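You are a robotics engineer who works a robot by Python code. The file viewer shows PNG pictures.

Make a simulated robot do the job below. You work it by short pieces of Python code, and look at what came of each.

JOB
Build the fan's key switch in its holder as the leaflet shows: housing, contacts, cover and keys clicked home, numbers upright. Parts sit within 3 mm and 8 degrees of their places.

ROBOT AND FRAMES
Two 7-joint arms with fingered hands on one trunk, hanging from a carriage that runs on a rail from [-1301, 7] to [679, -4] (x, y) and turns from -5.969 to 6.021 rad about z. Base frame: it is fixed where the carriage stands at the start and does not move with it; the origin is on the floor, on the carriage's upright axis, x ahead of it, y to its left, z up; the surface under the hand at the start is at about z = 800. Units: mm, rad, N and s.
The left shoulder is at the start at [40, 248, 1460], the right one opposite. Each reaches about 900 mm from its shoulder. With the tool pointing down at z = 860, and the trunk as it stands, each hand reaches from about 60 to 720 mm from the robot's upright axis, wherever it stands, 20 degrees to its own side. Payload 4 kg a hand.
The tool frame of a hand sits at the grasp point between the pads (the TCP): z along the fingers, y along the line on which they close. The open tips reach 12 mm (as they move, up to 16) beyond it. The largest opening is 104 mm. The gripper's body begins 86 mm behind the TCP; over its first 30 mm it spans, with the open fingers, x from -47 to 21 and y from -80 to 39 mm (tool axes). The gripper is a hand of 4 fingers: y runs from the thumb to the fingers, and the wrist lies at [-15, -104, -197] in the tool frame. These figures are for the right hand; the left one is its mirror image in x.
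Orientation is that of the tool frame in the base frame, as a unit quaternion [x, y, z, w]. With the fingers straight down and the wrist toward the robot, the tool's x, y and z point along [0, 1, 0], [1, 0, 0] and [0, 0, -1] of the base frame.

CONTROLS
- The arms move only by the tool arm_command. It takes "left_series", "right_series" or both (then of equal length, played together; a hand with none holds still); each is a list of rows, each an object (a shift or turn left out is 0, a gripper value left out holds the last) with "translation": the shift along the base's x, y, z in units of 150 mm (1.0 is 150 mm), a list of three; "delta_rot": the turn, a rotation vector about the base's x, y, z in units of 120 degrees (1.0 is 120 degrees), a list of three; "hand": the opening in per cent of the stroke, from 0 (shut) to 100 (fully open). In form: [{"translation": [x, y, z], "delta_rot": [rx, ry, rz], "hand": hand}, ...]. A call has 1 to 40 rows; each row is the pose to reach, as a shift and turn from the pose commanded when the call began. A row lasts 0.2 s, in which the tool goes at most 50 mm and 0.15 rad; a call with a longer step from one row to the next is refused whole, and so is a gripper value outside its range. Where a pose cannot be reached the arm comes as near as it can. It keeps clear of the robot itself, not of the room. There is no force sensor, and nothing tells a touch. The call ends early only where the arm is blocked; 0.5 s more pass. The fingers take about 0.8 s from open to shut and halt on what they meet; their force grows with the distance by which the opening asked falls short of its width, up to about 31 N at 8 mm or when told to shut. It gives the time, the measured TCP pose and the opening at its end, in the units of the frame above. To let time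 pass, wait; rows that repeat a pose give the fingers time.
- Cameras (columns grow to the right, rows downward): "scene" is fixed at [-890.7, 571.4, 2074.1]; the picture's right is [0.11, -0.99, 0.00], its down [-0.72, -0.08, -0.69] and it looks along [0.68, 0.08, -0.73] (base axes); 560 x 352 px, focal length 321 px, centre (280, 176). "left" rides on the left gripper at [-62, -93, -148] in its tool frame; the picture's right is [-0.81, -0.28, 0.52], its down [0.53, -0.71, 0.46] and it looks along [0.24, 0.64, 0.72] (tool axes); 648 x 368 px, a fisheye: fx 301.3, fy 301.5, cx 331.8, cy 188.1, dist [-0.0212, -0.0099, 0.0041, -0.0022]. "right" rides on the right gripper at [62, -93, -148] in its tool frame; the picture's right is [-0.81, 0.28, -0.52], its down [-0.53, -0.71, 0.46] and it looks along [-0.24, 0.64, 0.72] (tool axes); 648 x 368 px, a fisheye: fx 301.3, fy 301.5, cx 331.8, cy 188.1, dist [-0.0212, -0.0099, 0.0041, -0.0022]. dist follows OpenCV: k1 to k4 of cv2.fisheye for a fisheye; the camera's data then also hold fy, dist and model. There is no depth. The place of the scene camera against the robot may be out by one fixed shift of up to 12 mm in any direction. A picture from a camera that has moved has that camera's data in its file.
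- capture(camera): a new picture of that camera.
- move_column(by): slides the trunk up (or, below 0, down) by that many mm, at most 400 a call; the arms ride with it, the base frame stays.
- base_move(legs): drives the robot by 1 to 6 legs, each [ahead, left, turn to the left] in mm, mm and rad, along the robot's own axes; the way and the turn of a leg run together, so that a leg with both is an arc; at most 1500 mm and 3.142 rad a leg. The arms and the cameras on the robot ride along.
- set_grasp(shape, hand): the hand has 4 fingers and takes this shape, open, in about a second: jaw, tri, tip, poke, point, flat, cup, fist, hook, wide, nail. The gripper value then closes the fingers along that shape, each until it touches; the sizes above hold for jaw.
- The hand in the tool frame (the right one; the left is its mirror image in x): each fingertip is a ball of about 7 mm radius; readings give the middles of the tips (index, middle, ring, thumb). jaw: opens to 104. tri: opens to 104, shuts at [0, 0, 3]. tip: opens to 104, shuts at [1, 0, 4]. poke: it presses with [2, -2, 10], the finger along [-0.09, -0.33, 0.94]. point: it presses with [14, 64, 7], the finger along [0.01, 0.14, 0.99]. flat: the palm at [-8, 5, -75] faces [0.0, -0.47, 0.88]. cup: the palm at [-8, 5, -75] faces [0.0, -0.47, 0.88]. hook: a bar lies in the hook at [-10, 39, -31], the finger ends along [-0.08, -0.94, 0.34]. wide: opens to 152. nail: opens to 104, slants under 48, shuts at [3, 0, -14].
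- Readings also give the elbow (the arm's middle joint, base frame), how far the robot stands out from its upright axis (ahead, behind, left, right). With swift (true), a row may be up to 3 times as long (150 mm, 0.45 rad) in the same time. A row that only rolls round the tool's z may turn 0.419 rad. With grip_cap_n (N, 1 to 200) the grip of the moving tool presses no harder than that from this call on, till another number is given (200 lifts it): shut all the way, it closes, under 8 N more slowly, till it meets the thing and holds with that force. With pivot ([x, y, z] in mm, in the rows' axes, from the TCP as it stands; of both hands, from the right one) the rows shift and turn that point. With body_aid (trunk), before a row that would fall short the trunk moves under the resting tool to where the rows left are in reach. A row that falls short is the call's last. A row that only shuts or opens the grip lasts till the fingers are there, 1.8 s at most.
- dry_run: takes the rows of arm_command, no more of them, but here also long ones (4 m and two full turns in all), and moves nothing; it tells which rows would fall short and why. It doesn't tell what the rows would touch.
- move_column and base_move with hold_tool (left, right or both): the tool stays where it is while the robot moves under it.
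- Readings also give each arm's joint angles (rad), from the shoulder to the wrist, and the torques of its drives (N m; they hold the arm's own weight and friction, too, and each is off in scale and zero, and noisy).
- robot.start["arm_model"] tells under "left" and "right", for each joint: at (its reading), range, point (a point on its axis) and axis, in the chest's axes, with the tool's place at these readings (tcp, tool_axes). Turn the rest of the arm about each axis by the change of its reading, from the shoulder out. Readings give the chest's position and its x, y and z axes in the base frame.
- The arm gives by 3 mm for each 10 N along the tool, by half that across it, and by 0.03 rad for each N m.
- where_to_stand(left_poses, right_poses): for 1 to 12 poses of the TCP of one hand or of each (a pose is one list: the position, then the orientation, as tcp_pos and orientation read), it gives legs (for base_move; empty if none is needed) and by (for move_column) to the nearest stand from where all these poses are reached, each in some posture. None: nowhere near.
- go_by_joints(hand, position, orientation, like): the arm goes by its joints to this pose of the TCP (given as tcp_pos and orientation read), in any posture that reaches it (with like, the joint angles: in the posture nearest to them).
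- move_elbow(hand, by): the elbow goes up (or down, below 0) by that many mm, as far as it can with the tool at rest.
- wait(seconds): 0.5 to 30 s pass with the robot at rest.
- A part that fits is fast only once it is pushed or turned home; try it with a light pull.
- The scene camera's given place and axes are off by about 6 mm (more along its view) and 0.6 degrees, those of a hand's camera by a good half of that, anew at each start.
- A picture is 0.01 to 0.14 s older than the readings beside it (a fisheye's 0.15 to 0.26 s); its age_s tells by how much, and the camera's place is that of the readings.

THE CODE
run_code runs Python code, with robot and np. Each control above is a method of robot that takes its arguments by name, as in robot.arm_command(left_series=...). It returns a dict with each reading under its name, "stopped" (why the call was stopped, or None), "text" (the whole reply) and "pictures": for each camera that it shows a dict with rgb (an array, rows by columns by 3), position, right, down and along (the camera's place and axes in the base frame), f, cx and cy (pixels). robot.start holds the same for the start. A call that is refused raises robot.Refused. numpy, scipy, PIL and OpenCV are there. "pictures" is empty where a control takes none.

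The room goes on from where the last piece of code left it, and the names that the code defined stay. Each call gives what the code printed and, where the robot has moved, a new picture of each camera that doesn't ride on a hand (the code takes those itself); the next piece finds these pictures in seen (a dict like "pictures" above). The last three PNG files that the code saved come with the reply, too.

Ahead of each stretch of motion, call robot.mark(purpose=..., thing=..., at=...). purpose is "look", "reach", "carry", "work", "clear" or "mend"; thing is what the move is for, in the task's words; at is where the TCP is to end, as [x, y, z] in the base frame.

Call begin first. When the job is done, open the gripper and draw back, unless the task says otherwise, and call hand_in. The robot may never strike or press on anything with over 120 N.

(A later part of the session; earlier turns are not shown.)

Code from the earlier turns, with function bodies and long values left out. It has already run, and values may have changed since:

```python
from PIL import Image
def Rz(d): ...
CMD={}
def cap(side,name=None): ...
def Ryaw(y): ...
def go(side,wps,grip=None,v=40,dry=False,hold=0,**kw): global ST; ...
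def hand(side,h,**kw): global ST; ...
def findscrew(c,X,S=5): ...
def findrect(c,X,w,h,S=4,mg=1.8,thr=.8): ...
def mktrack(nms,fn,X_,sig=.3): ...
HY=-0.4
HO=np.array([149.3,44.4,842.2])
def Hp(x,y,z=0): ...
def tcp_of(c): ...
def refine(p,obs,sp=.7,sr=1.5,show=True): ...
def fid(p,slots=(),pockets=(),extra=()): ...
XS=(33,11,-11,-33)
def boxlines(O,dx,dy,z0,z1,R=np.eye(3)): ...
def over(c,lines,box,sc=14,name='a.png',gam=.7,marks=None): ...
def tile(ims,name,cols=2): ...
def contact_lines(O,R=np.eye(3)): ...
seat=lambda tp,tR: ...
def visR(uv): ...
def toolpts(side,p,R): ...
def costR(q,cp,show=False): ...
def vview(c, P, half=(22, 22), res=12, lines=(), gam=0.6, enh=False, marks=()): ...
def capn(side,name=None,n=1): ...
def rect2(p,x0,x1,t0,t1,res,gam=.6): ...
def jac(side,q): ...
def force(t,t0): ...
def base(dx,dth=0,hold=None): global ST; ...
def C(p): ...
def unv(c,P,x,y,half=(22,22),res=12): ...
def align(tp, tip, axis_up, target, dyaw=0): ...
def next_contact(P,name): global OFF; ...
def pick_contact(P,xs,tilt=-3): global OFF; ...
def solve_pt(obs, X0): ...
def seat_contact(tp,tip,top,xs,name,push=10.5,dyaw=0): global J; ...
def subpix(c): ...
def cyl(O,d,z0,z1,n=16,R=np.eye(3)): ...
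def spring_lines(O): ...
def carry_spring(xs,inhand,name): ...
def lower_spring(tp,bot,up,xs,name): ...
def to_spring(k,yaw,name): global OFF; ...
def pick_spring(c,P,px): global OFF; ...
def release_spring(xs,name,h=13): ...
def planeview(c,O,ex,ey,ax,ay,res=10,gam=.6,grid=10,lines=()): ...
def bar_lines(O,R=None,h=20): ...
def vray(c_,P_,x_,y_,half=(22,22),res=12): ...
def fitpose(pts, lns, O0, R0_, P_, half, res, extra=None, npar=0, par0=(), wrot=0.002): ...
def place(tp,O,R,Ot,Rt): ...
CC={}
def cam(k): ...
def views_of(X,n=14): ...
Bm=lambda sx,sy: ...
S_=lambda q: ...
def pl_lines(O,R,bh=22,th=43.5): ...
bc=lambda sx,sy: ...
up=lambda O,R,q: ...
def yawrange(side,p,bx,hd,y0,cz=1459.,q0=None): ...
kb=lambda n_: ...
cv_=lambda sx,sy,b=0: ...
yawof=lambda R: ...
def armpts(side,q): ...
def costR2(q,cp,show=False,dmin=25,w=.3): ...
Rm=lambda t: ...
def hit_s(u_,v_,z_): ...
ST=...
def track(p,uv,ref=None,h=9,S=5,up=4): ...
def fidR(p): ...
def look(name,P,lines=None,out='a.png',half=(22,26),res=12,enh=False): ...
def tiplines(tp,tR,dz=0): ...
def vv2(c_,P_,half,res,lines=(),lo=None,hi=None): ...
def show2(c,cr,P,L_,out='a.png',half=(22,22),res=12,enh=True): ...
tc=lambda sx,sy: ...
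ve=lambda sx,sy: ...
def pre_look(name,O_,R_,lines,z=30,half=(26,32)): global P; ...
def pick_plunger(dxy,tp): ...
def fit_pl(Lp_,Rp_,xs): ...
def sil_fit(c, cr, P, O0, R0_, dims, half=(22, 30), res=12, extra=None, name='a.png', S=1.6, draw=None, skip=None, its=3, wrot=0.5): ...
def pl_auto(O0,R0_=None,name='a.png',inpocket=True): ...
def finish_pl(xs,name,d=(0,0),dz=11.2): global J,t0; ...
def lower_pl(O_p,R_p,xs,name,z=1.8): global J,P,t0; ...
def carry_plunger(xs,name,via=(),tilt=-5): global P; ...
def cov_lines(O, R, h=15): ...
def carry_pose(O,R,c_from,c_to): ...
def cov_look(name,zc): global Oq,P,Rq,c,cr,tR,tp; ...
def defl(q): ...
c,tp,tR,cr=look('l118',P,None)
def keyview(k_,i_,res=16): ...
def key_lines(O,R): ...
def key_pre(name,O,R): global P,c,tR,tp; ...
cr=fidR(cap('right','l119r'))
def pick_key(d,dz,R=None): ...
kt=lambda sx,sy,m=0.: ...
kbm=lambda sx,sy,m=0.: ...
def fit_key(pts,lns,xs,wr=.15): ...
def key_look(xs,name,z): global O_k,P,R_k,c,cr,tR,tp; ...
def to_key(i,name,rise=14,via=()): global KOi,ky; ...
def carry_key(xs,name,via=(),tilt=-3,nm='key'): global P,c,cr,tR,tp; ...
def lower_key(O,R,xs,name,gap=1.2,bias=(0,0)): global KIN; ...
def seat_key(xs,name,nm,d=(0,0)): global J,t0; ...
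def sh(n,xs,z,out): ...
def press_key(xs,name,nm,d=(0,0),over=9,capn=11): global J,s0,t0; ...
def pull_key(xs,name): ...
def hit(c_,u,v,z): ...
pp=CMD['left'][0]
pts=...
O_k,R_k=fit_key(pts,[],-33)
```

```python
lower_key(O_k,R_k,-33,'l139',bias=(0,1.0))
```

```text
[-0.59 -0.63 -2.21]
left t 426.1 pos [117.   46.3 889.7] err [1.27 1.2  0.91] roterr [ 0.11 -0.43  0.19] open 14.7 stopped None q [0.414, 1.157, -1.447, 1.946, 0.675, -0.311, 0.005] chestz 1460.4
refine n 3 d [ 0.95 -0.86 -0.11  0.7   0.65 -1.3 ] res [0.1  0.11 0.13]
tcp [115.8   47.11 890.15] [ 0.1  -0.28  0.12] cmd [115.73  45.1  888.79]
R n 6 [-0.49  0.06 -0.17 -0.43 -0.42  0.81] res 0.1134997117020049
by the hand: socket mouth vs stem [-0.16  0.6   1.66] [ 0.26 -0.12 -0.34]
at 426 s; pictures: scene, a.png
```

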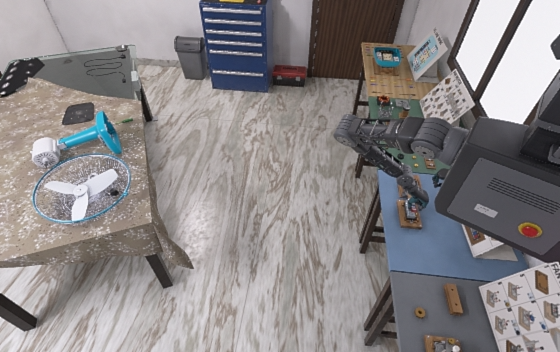

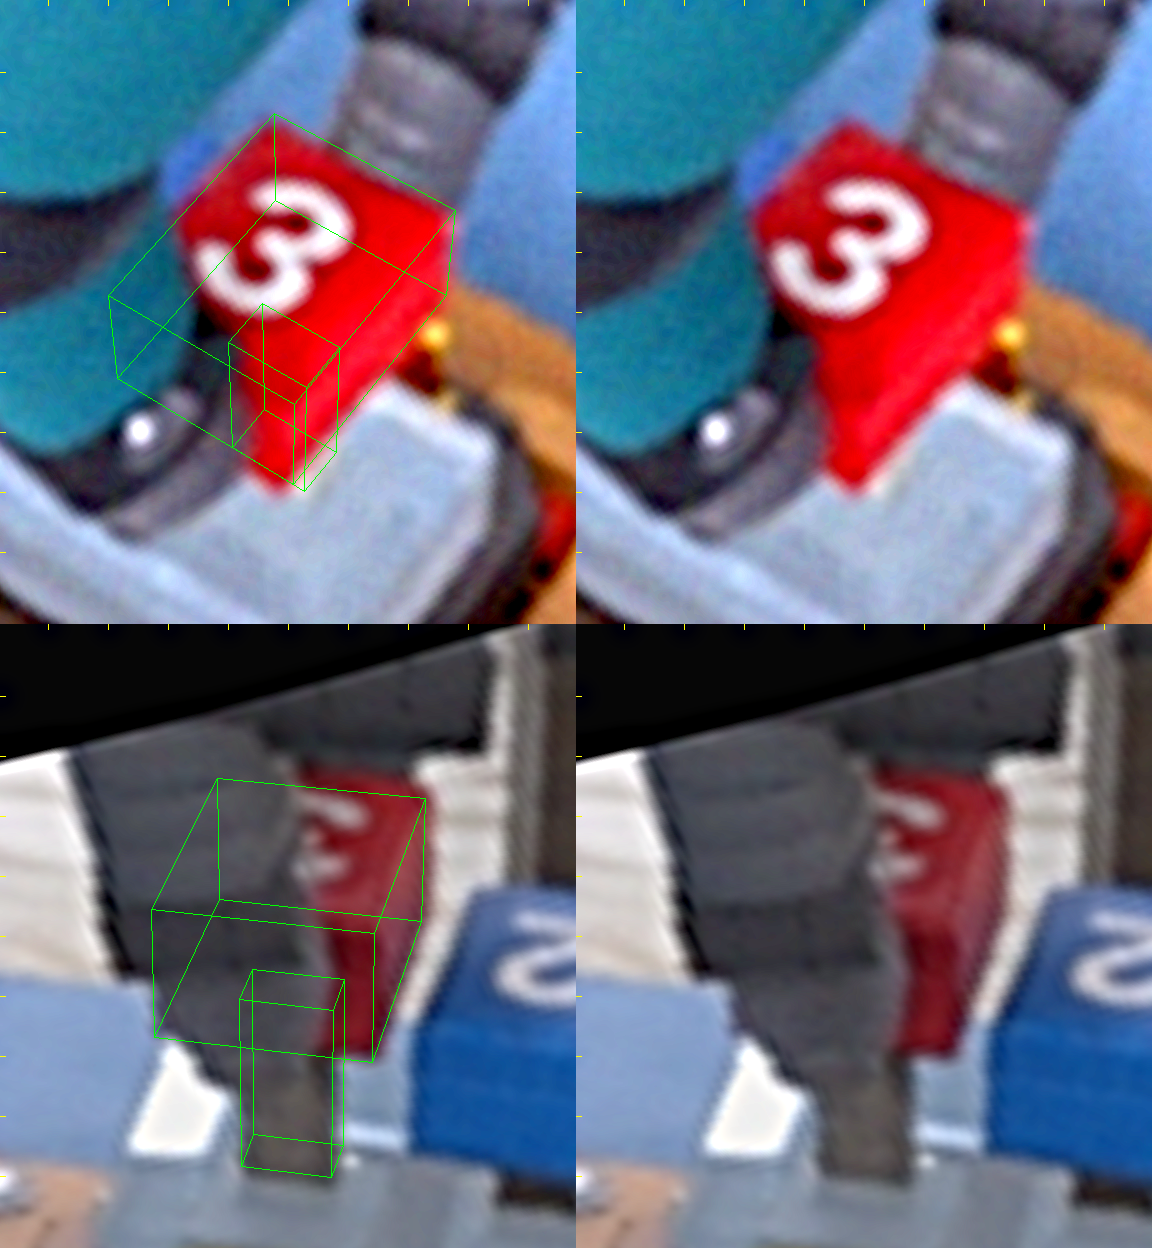

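```python
depth=O_k[2]-(HO[2]+38.3); print('depth',depth)
t0=np.array(ST['left_joint torques']); J=jac('left',ST['left_joint angles']); pp=CMD['left'][0]+[0,-0.6,0]; R_=CMD['left'][1]
s0=pp+[0,0,-depth]; robot.mark(purpose='work',thing='red key 3',at=s0.tolist())
go('left',[(pp+[0,0,-.6],Rz(1)@R_,0,1),(s0+[0,0,2],Rz(2)@R_,0,1.5)],hold=1); F=force(ST['left_joint torques'],t0); print(F,ST['left_fingertips'])
if F[2]<-4: print('resists'); key_look(-33,'l140a',40.3)
else:
    go('left',[(s0,None,0,2),(s0+11.5*np.array([-.28,.21,-1]),Rz(3)@R_,0,2)],hold=2,grip_cap_n=12); print(force(ST['left_joint torques'],t0),ST['left_fingertips'])
    key_look(-33,'l140a',38.3)
```

```text
depth 8.855979667769816
left t 428.4 pos [115.1  46.7 882.7] err [-0.63  2.2   0.77] roterr [ 0.13 -0.33 -0.2 ] open 14.6 stopped None q [0.368, 1.141, -1.41, 1.93, 0.621, -0.311, 0.058] chestz 1460.4
[-0.51  0.75  1.09] [[-0.5, 14.7, 3.8], [8.2, -1.9, -59.3], [24.5, -4.3, -64.6], [0.2, -17.8, 3.6]]
left t 430.5 pos [112.7  43.7 876.8] err [ 0.19 -3.21  8.37] roterr [-0.66 -0.58 -0.4 ] open 17.2 stopped None q [0.325, 1.126, -1.375, 1.913, 0.571, -0.295, 0.096] chestz 1460.7
[ -0.2    1.19 -18.79] [[-0.3, 14.1, 3.3], [8.2, -1.9, -59.3], [24.5, -4.3, -64.6], [0.2, -18.9, 3.5]]
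refine n 3 d [ 0.88 -0.18 -0.34 -0.15  0.73 -0.27] res [0.1  0.08 0.13]
tcp [114.96  45.09 877.34] [-0.6  -0.54 -0.38] cmd [112.51  46.91 868.43]
R n 6 [ 0.23  0.09  0.32 -0.36  0.09  0.4 ] res 0.092094337094494
by the hand: socket mouth vs stem [ -0.94  -1.55 -11.15] [-0.46 -0.36  2.16]
at 431 s; pictures: scene, a.png
```

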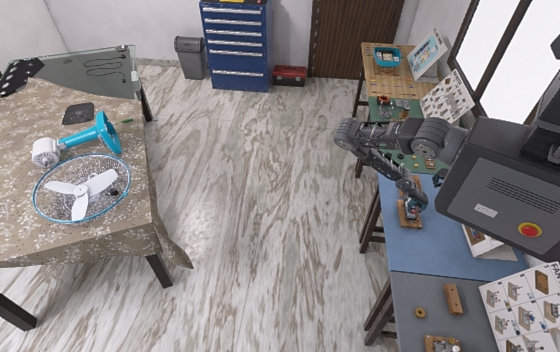

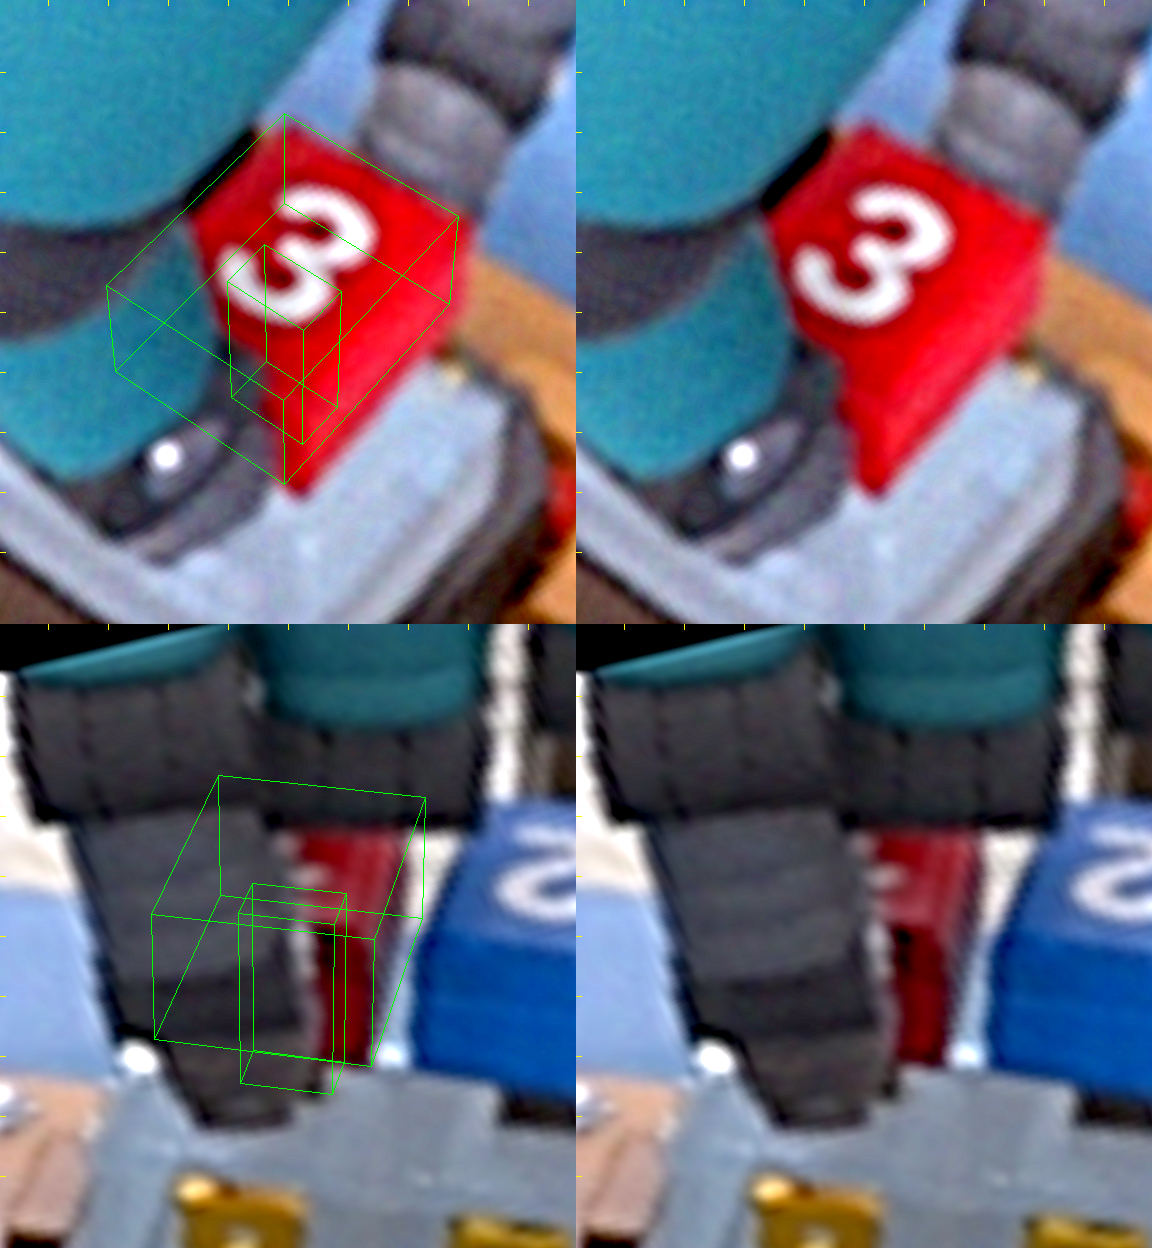

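```python
s0=s0+[0.4,0,-1.0]
pull_key(-33,'l140')
```

```text
left t 431.4 pos [114.7  46.  878.4] err [-1.43  1.5   1.17] roterr [-0.2  -0.57 -0.29] open 16.8 stopped None q [0.339, 1.131, -1.384, 1.918, 0.59, -0.304, 0.087] chestz 1460.4
[ 0.11  0.85 -4.39]
left t 433.5 pos [116.1  46.3 883.9] err [-0.03  1.8   0.37] roterr [-0.09 -0.45 -0.29] open 15.0 stopped None q [0.342, 1.141, -1.384, 1.932, 0.593, -0.311, 0.087] chestz 1460.3
[0.17 0.55 2.67] [[0.6, 16.4, 4.5], [8.2, -3.7, -50.8], [25.3, -5.7, -58.4], [-0.1, -19.3, 4.2]]
refine n 3 d [ 0.35  0.22 -0.58 -0.56  0.35  0.19] res [0.09 0.03 0.13]
tcp [116.52  46.31 883.18] [-0.11 -0.37 -0.37] cmd [116.13  44.5  883.53]
R n 6 [-0.44  0.07 -0.33 -0.4  -0.48  0.7 ] res 0.10711508563888118
by the hand: socket mouth vs stem [ 0.59 -0.22 -5.32] [ 0.03 -0.21  2.18]
at 434 s; pictures: scene, a.png
```

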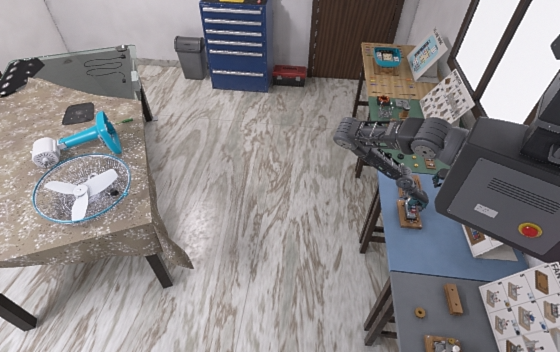

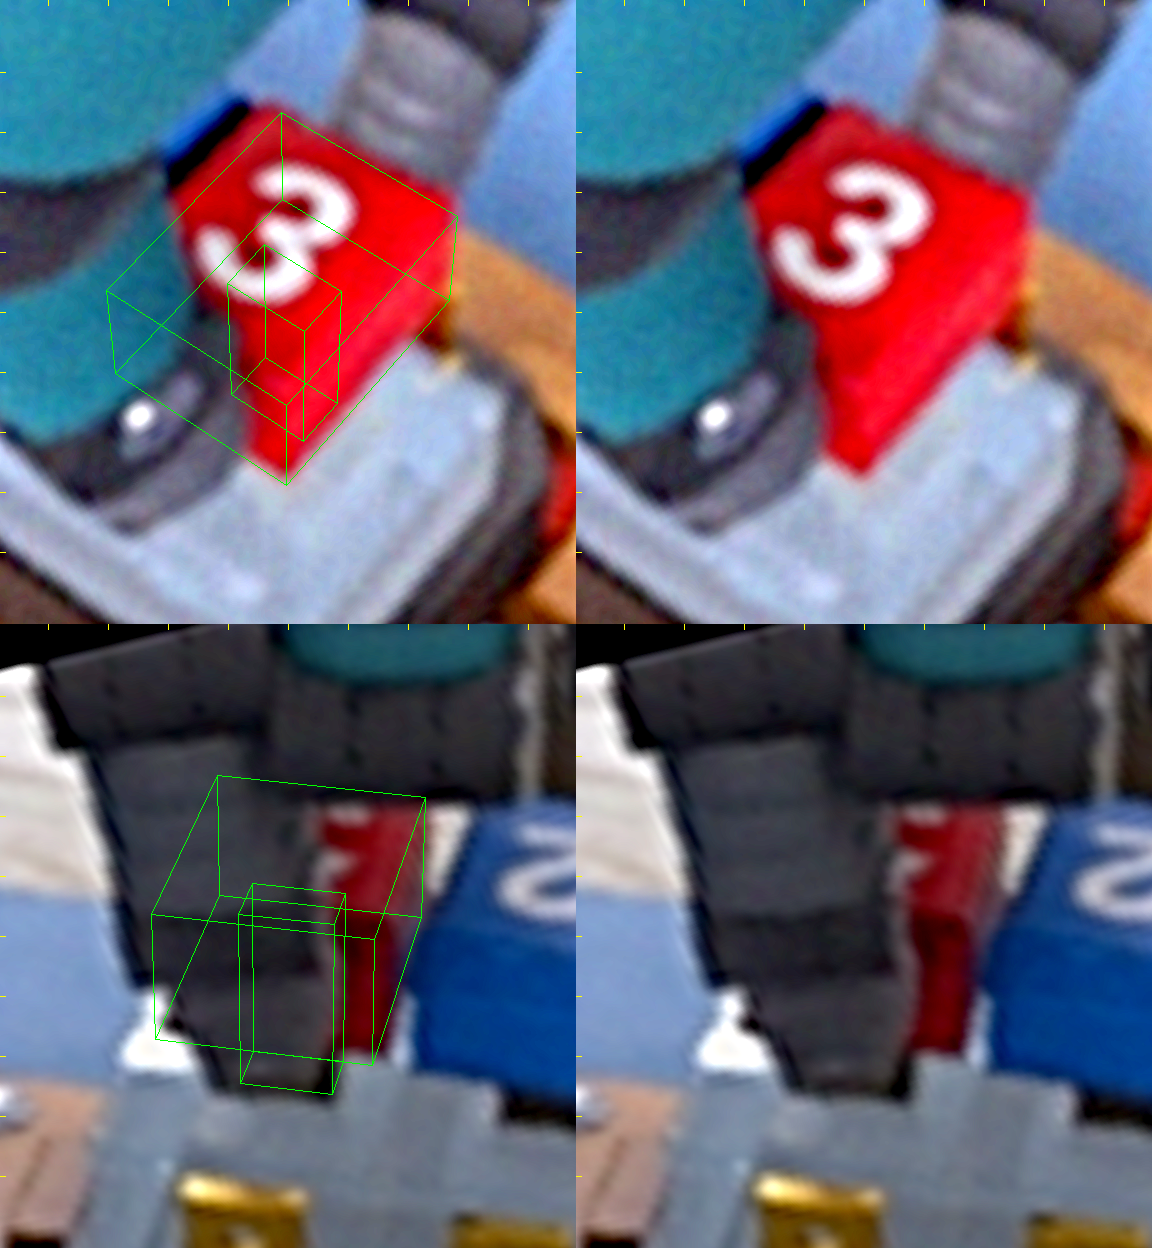

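```python
pp=CMD['left'][0]
go('left',[(pp+[-0.2,0,2.2],None,0,1.2)],hold=2); print(force(ST['left_joint torques'],t0),ST['left_fingertips'])
key_look(-33,'l141',38.3)
```

```text
left t 434.4 pos [116.   46.4 884.7] err [ 0.07  1.9  -1.03] roterr [-0.09 -0.45 -0.29] open 14.8 stopped None q [0.344, 1.143, -1.384, 1.936, 0.597, -0.312, 0.086] chestz 1460.3
[0.41 1.95 6.59] [[-0.5, 17.5, 5.3], [8.2, -3.7, -50.8], [25.3, -5.7, -58.4], [-0.1, -19.3, 4.2]]
refine n 3 d [-0.1   0.36  0.44 -0.1   0.14  0.33] res [0.05 0.14 0.1 ]
tcp [116.06  46.53 884.56] [-0.14 -0.48 -0.33] cmd [115.93  44.5  885.73]
R n 6 [-0.61  0.04 -0.34 -0.48 -0.33  0.63] res 0.08964034702108849
by the hand: socket mouth vs stem [ 0.15 -0.01 -3.94] [ 0.01 -0.31  2.21]
at 434 s; pictures: scene, a.png
```

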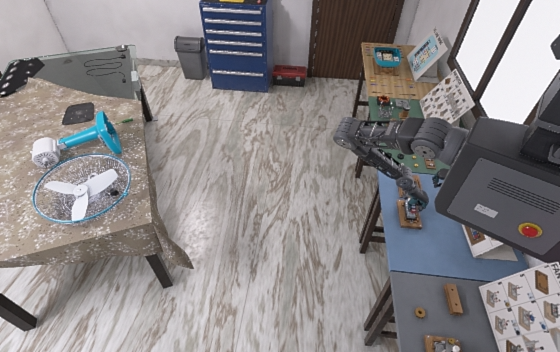

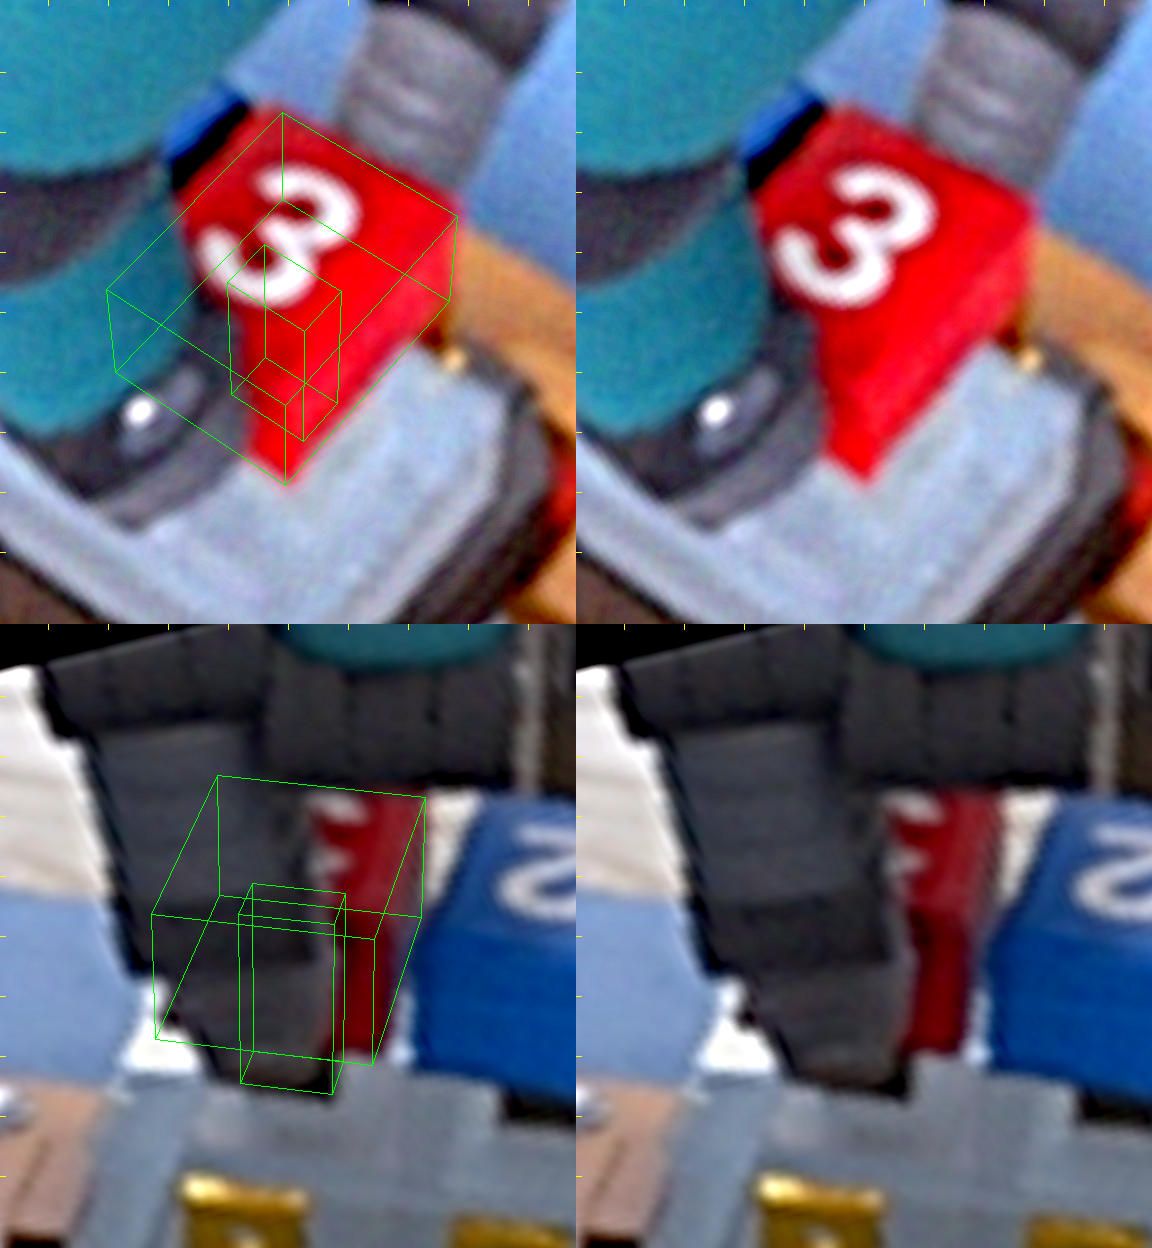

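```python
pp,R_=CMD['left']; E=np.array([195,95,970.])
robot.mark(purpose='clear',thing='red key 3',at=E.tolist())
hand('left',34,grip_cap_n=3)
go('left',[(pp+[0,0,18],None,34,12),(pp+[12,10,45],None,60),(E,Ryaw(-90),100)],hold=3)
p=cap('left','l142'); c=fid(p); CC['l142']=c; cr=fidR(cap('right','l142r')); CC['l142r']=cr
KL=sum([key_lines(Hp(x_,1.8,38.3),Rz(HY)) for x_ in XS],[])
tile([vv2(c,Hp(0,0,10),(70,45),8,KL)],'a.png'); vv2(c,Hp(0,0,10),(70,45),9,[]).save('b.png')
vv2(cr,Hp(0,0,10),(65,42),11,KL).save('c.png')
```

```text
left t 435.7 pos [116.1  45.8 886. ] err [0.17 1.3  0.27] roterr [-0.09 -0.57 -0.29] open 37.2 stopped None q [0.344, 1.147, -1.382, 1.941, 0.595, -0.316, 0.087] chestz 1460.3
[[0.3, 25.2, 3.6], [9.8, -4.3, -47.6], [25.5, -7.2, -55.5], [0.1, -25.1, 2.7]]
left t 437.8 pos [193.9  94.  971.2] err [-1.1 -1.   1.2] roterr [-0.23 -0.11 -0.  ] open 95.4 stopped None q [0.661, 1.415, -1.513, 2.019, 1.511, -0.314, -0.71] chestz 1460.3
refine n 4 d [ 0.37  0.15 -0.2  -0.4   0.47 -0.15] res [0.13 0.14 0.12 0.03]
R n 6 [-0.43  0.1  -0.18 -0.42 -0.3   0.52] res 0.12776845723462316
at 438 s; pictures: scene, b.png, c.png
```

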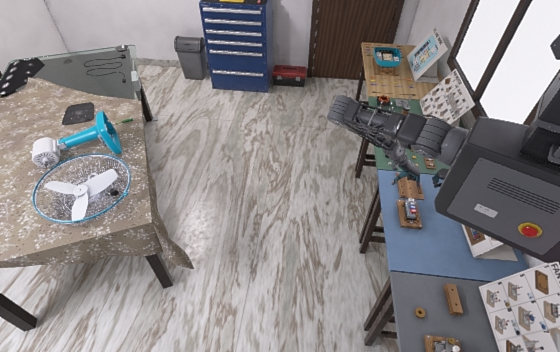

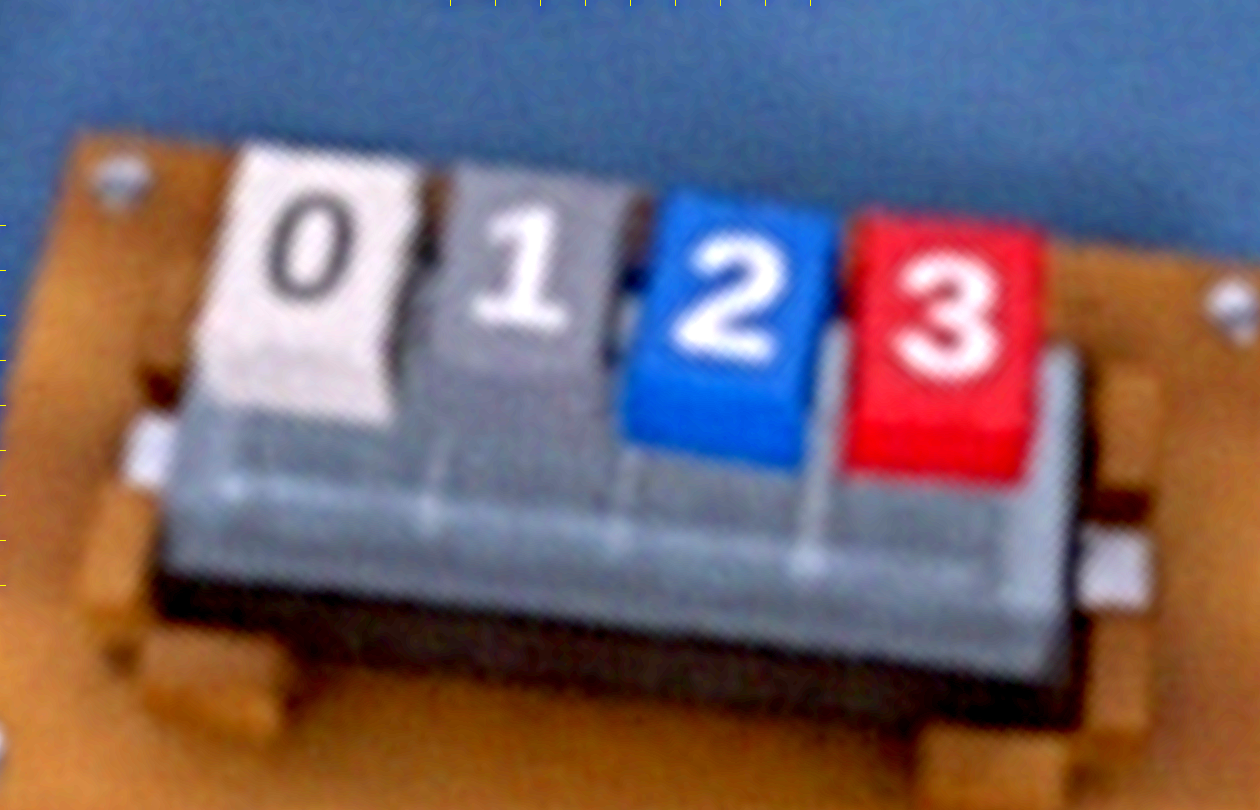

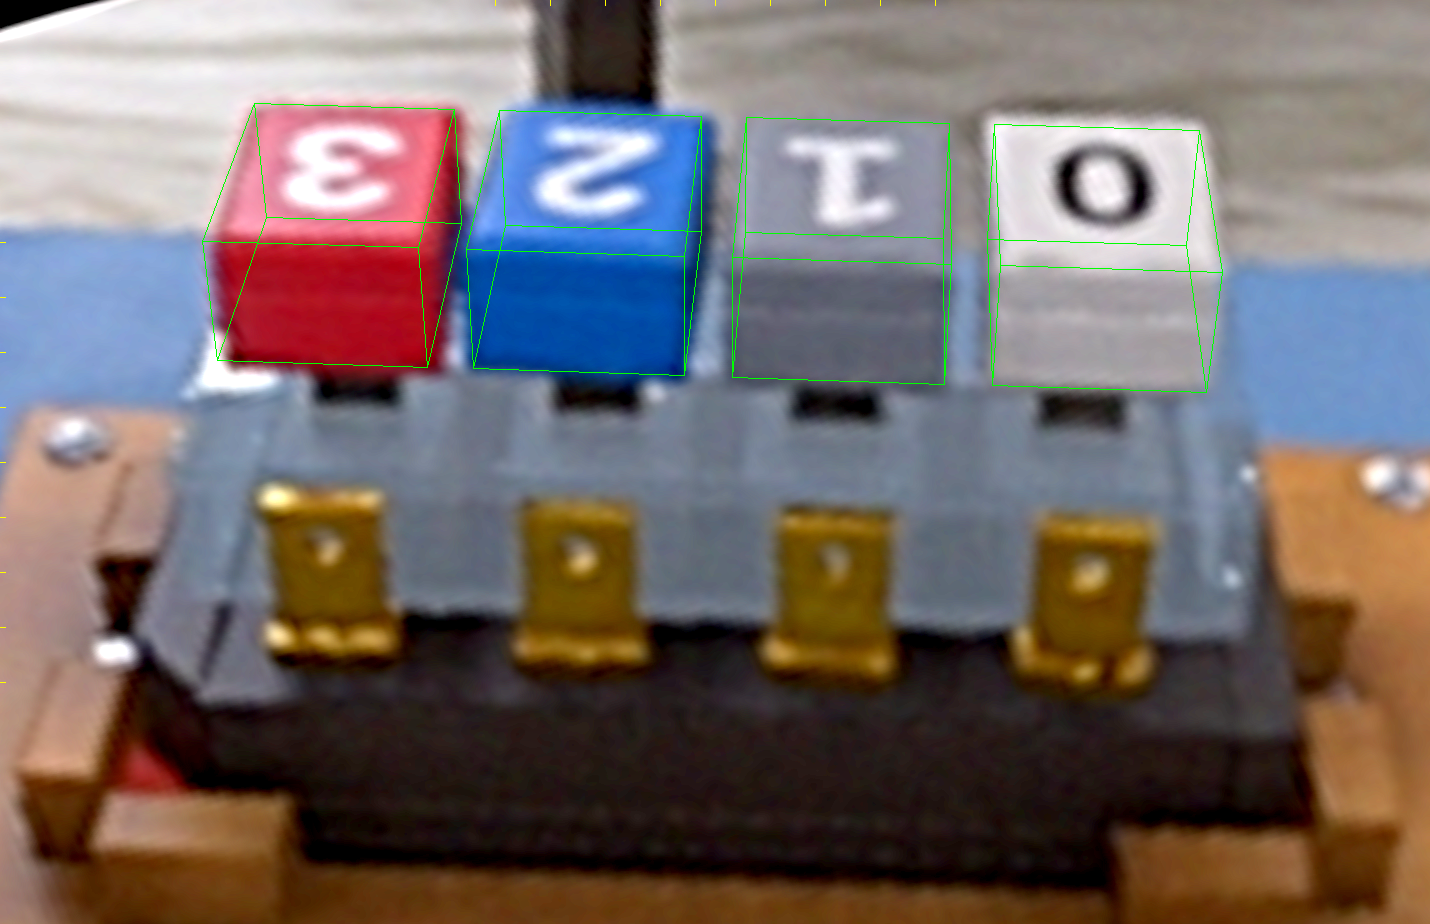

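```python
robot.mark(purpose='clear',thing='key switch',at=CMD['right'][0].tolist())
hand('right',100)
p=cap('left','l143'); Image.fromarray(p['rgb']).resize((1296,736),Image.BICUBIC).save('a.png')
c=fid(p); vv2(c,[150,-245,930],(220,160),3,[]).save('b.png')
```

```text
right t 443.3 pos [283.6 -90.2 889.5] err [-0.4   0.19 -0.25] roterr [-0.01  0.11 -0.13] open 97.5 stopped None q [0.789, -0.152, -1.351, 0.555, 1.817, -0.623, -1.566] chestz 1460.3
[[5.5, 59.0, 4.0], [-11.4, 59.0, 3.9], [-28.2, 58.5, 0.0], [0.7, -58.6, 0.7]]
refine n 4 d [ 0.5   0.03 -0.11 -0.07  0.6  -0.29] res [0.18 0.14 0.11 0.08]
at 443 s; pictures: scene, a.png, b.png
```

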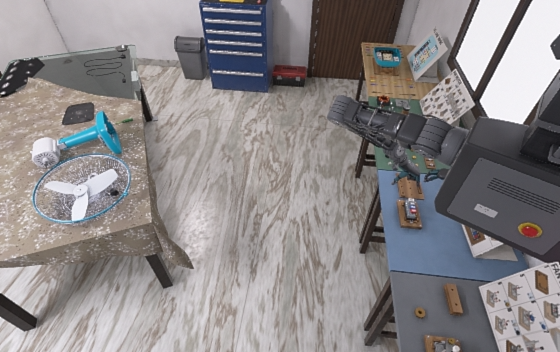

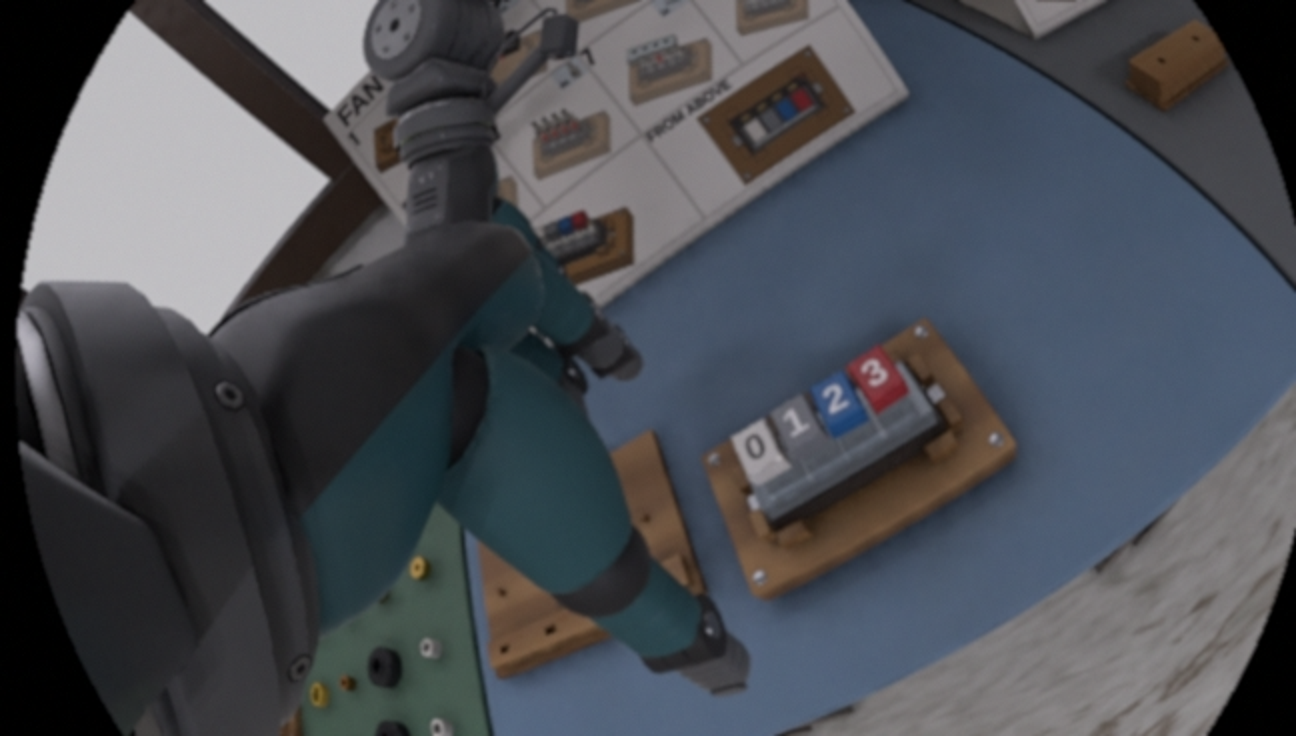

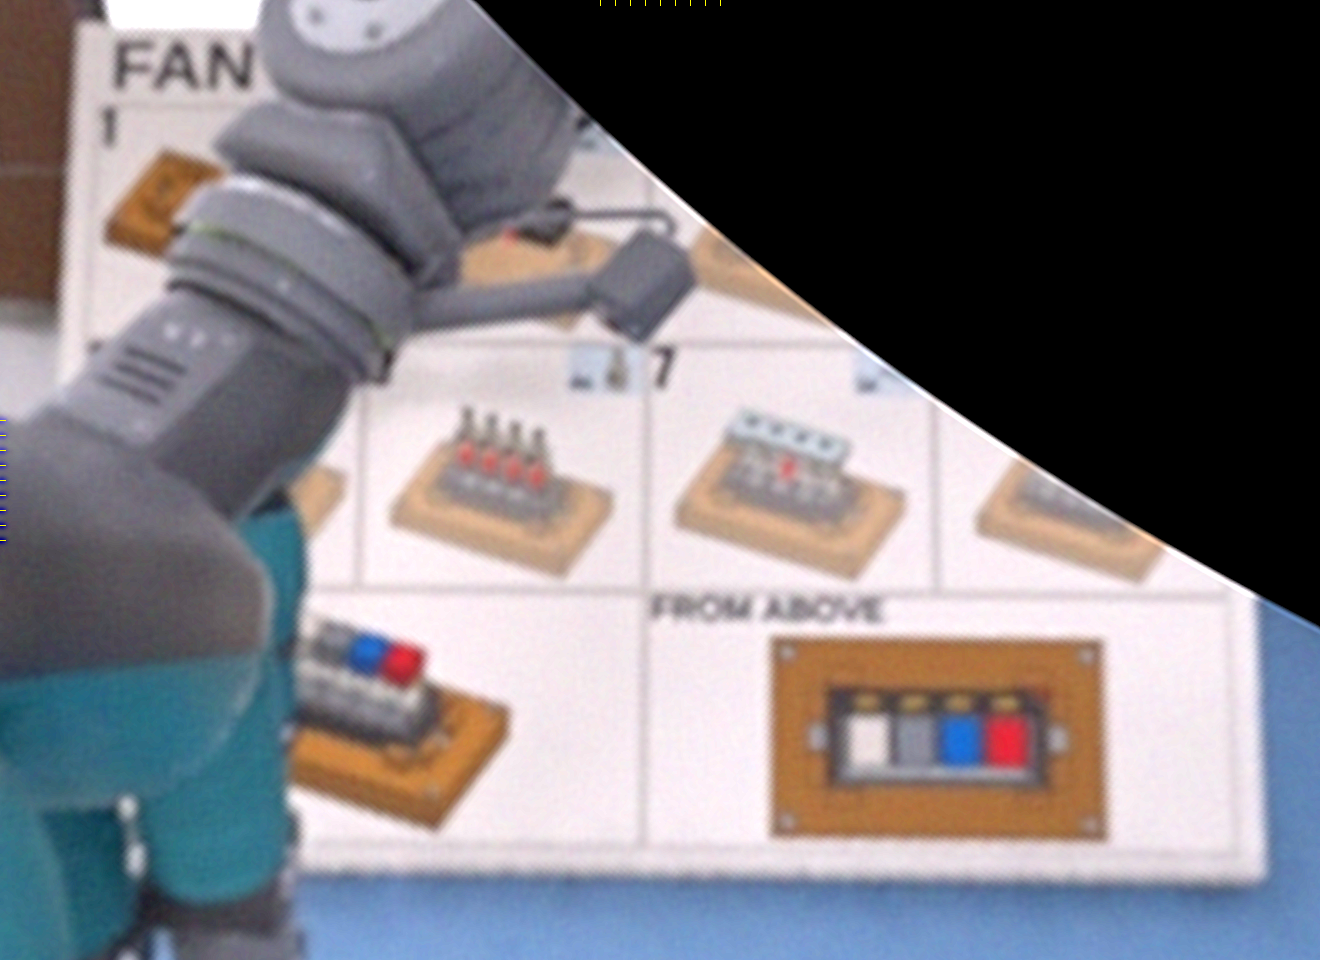

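Request:
hand_in()

```text
Handed in.
```

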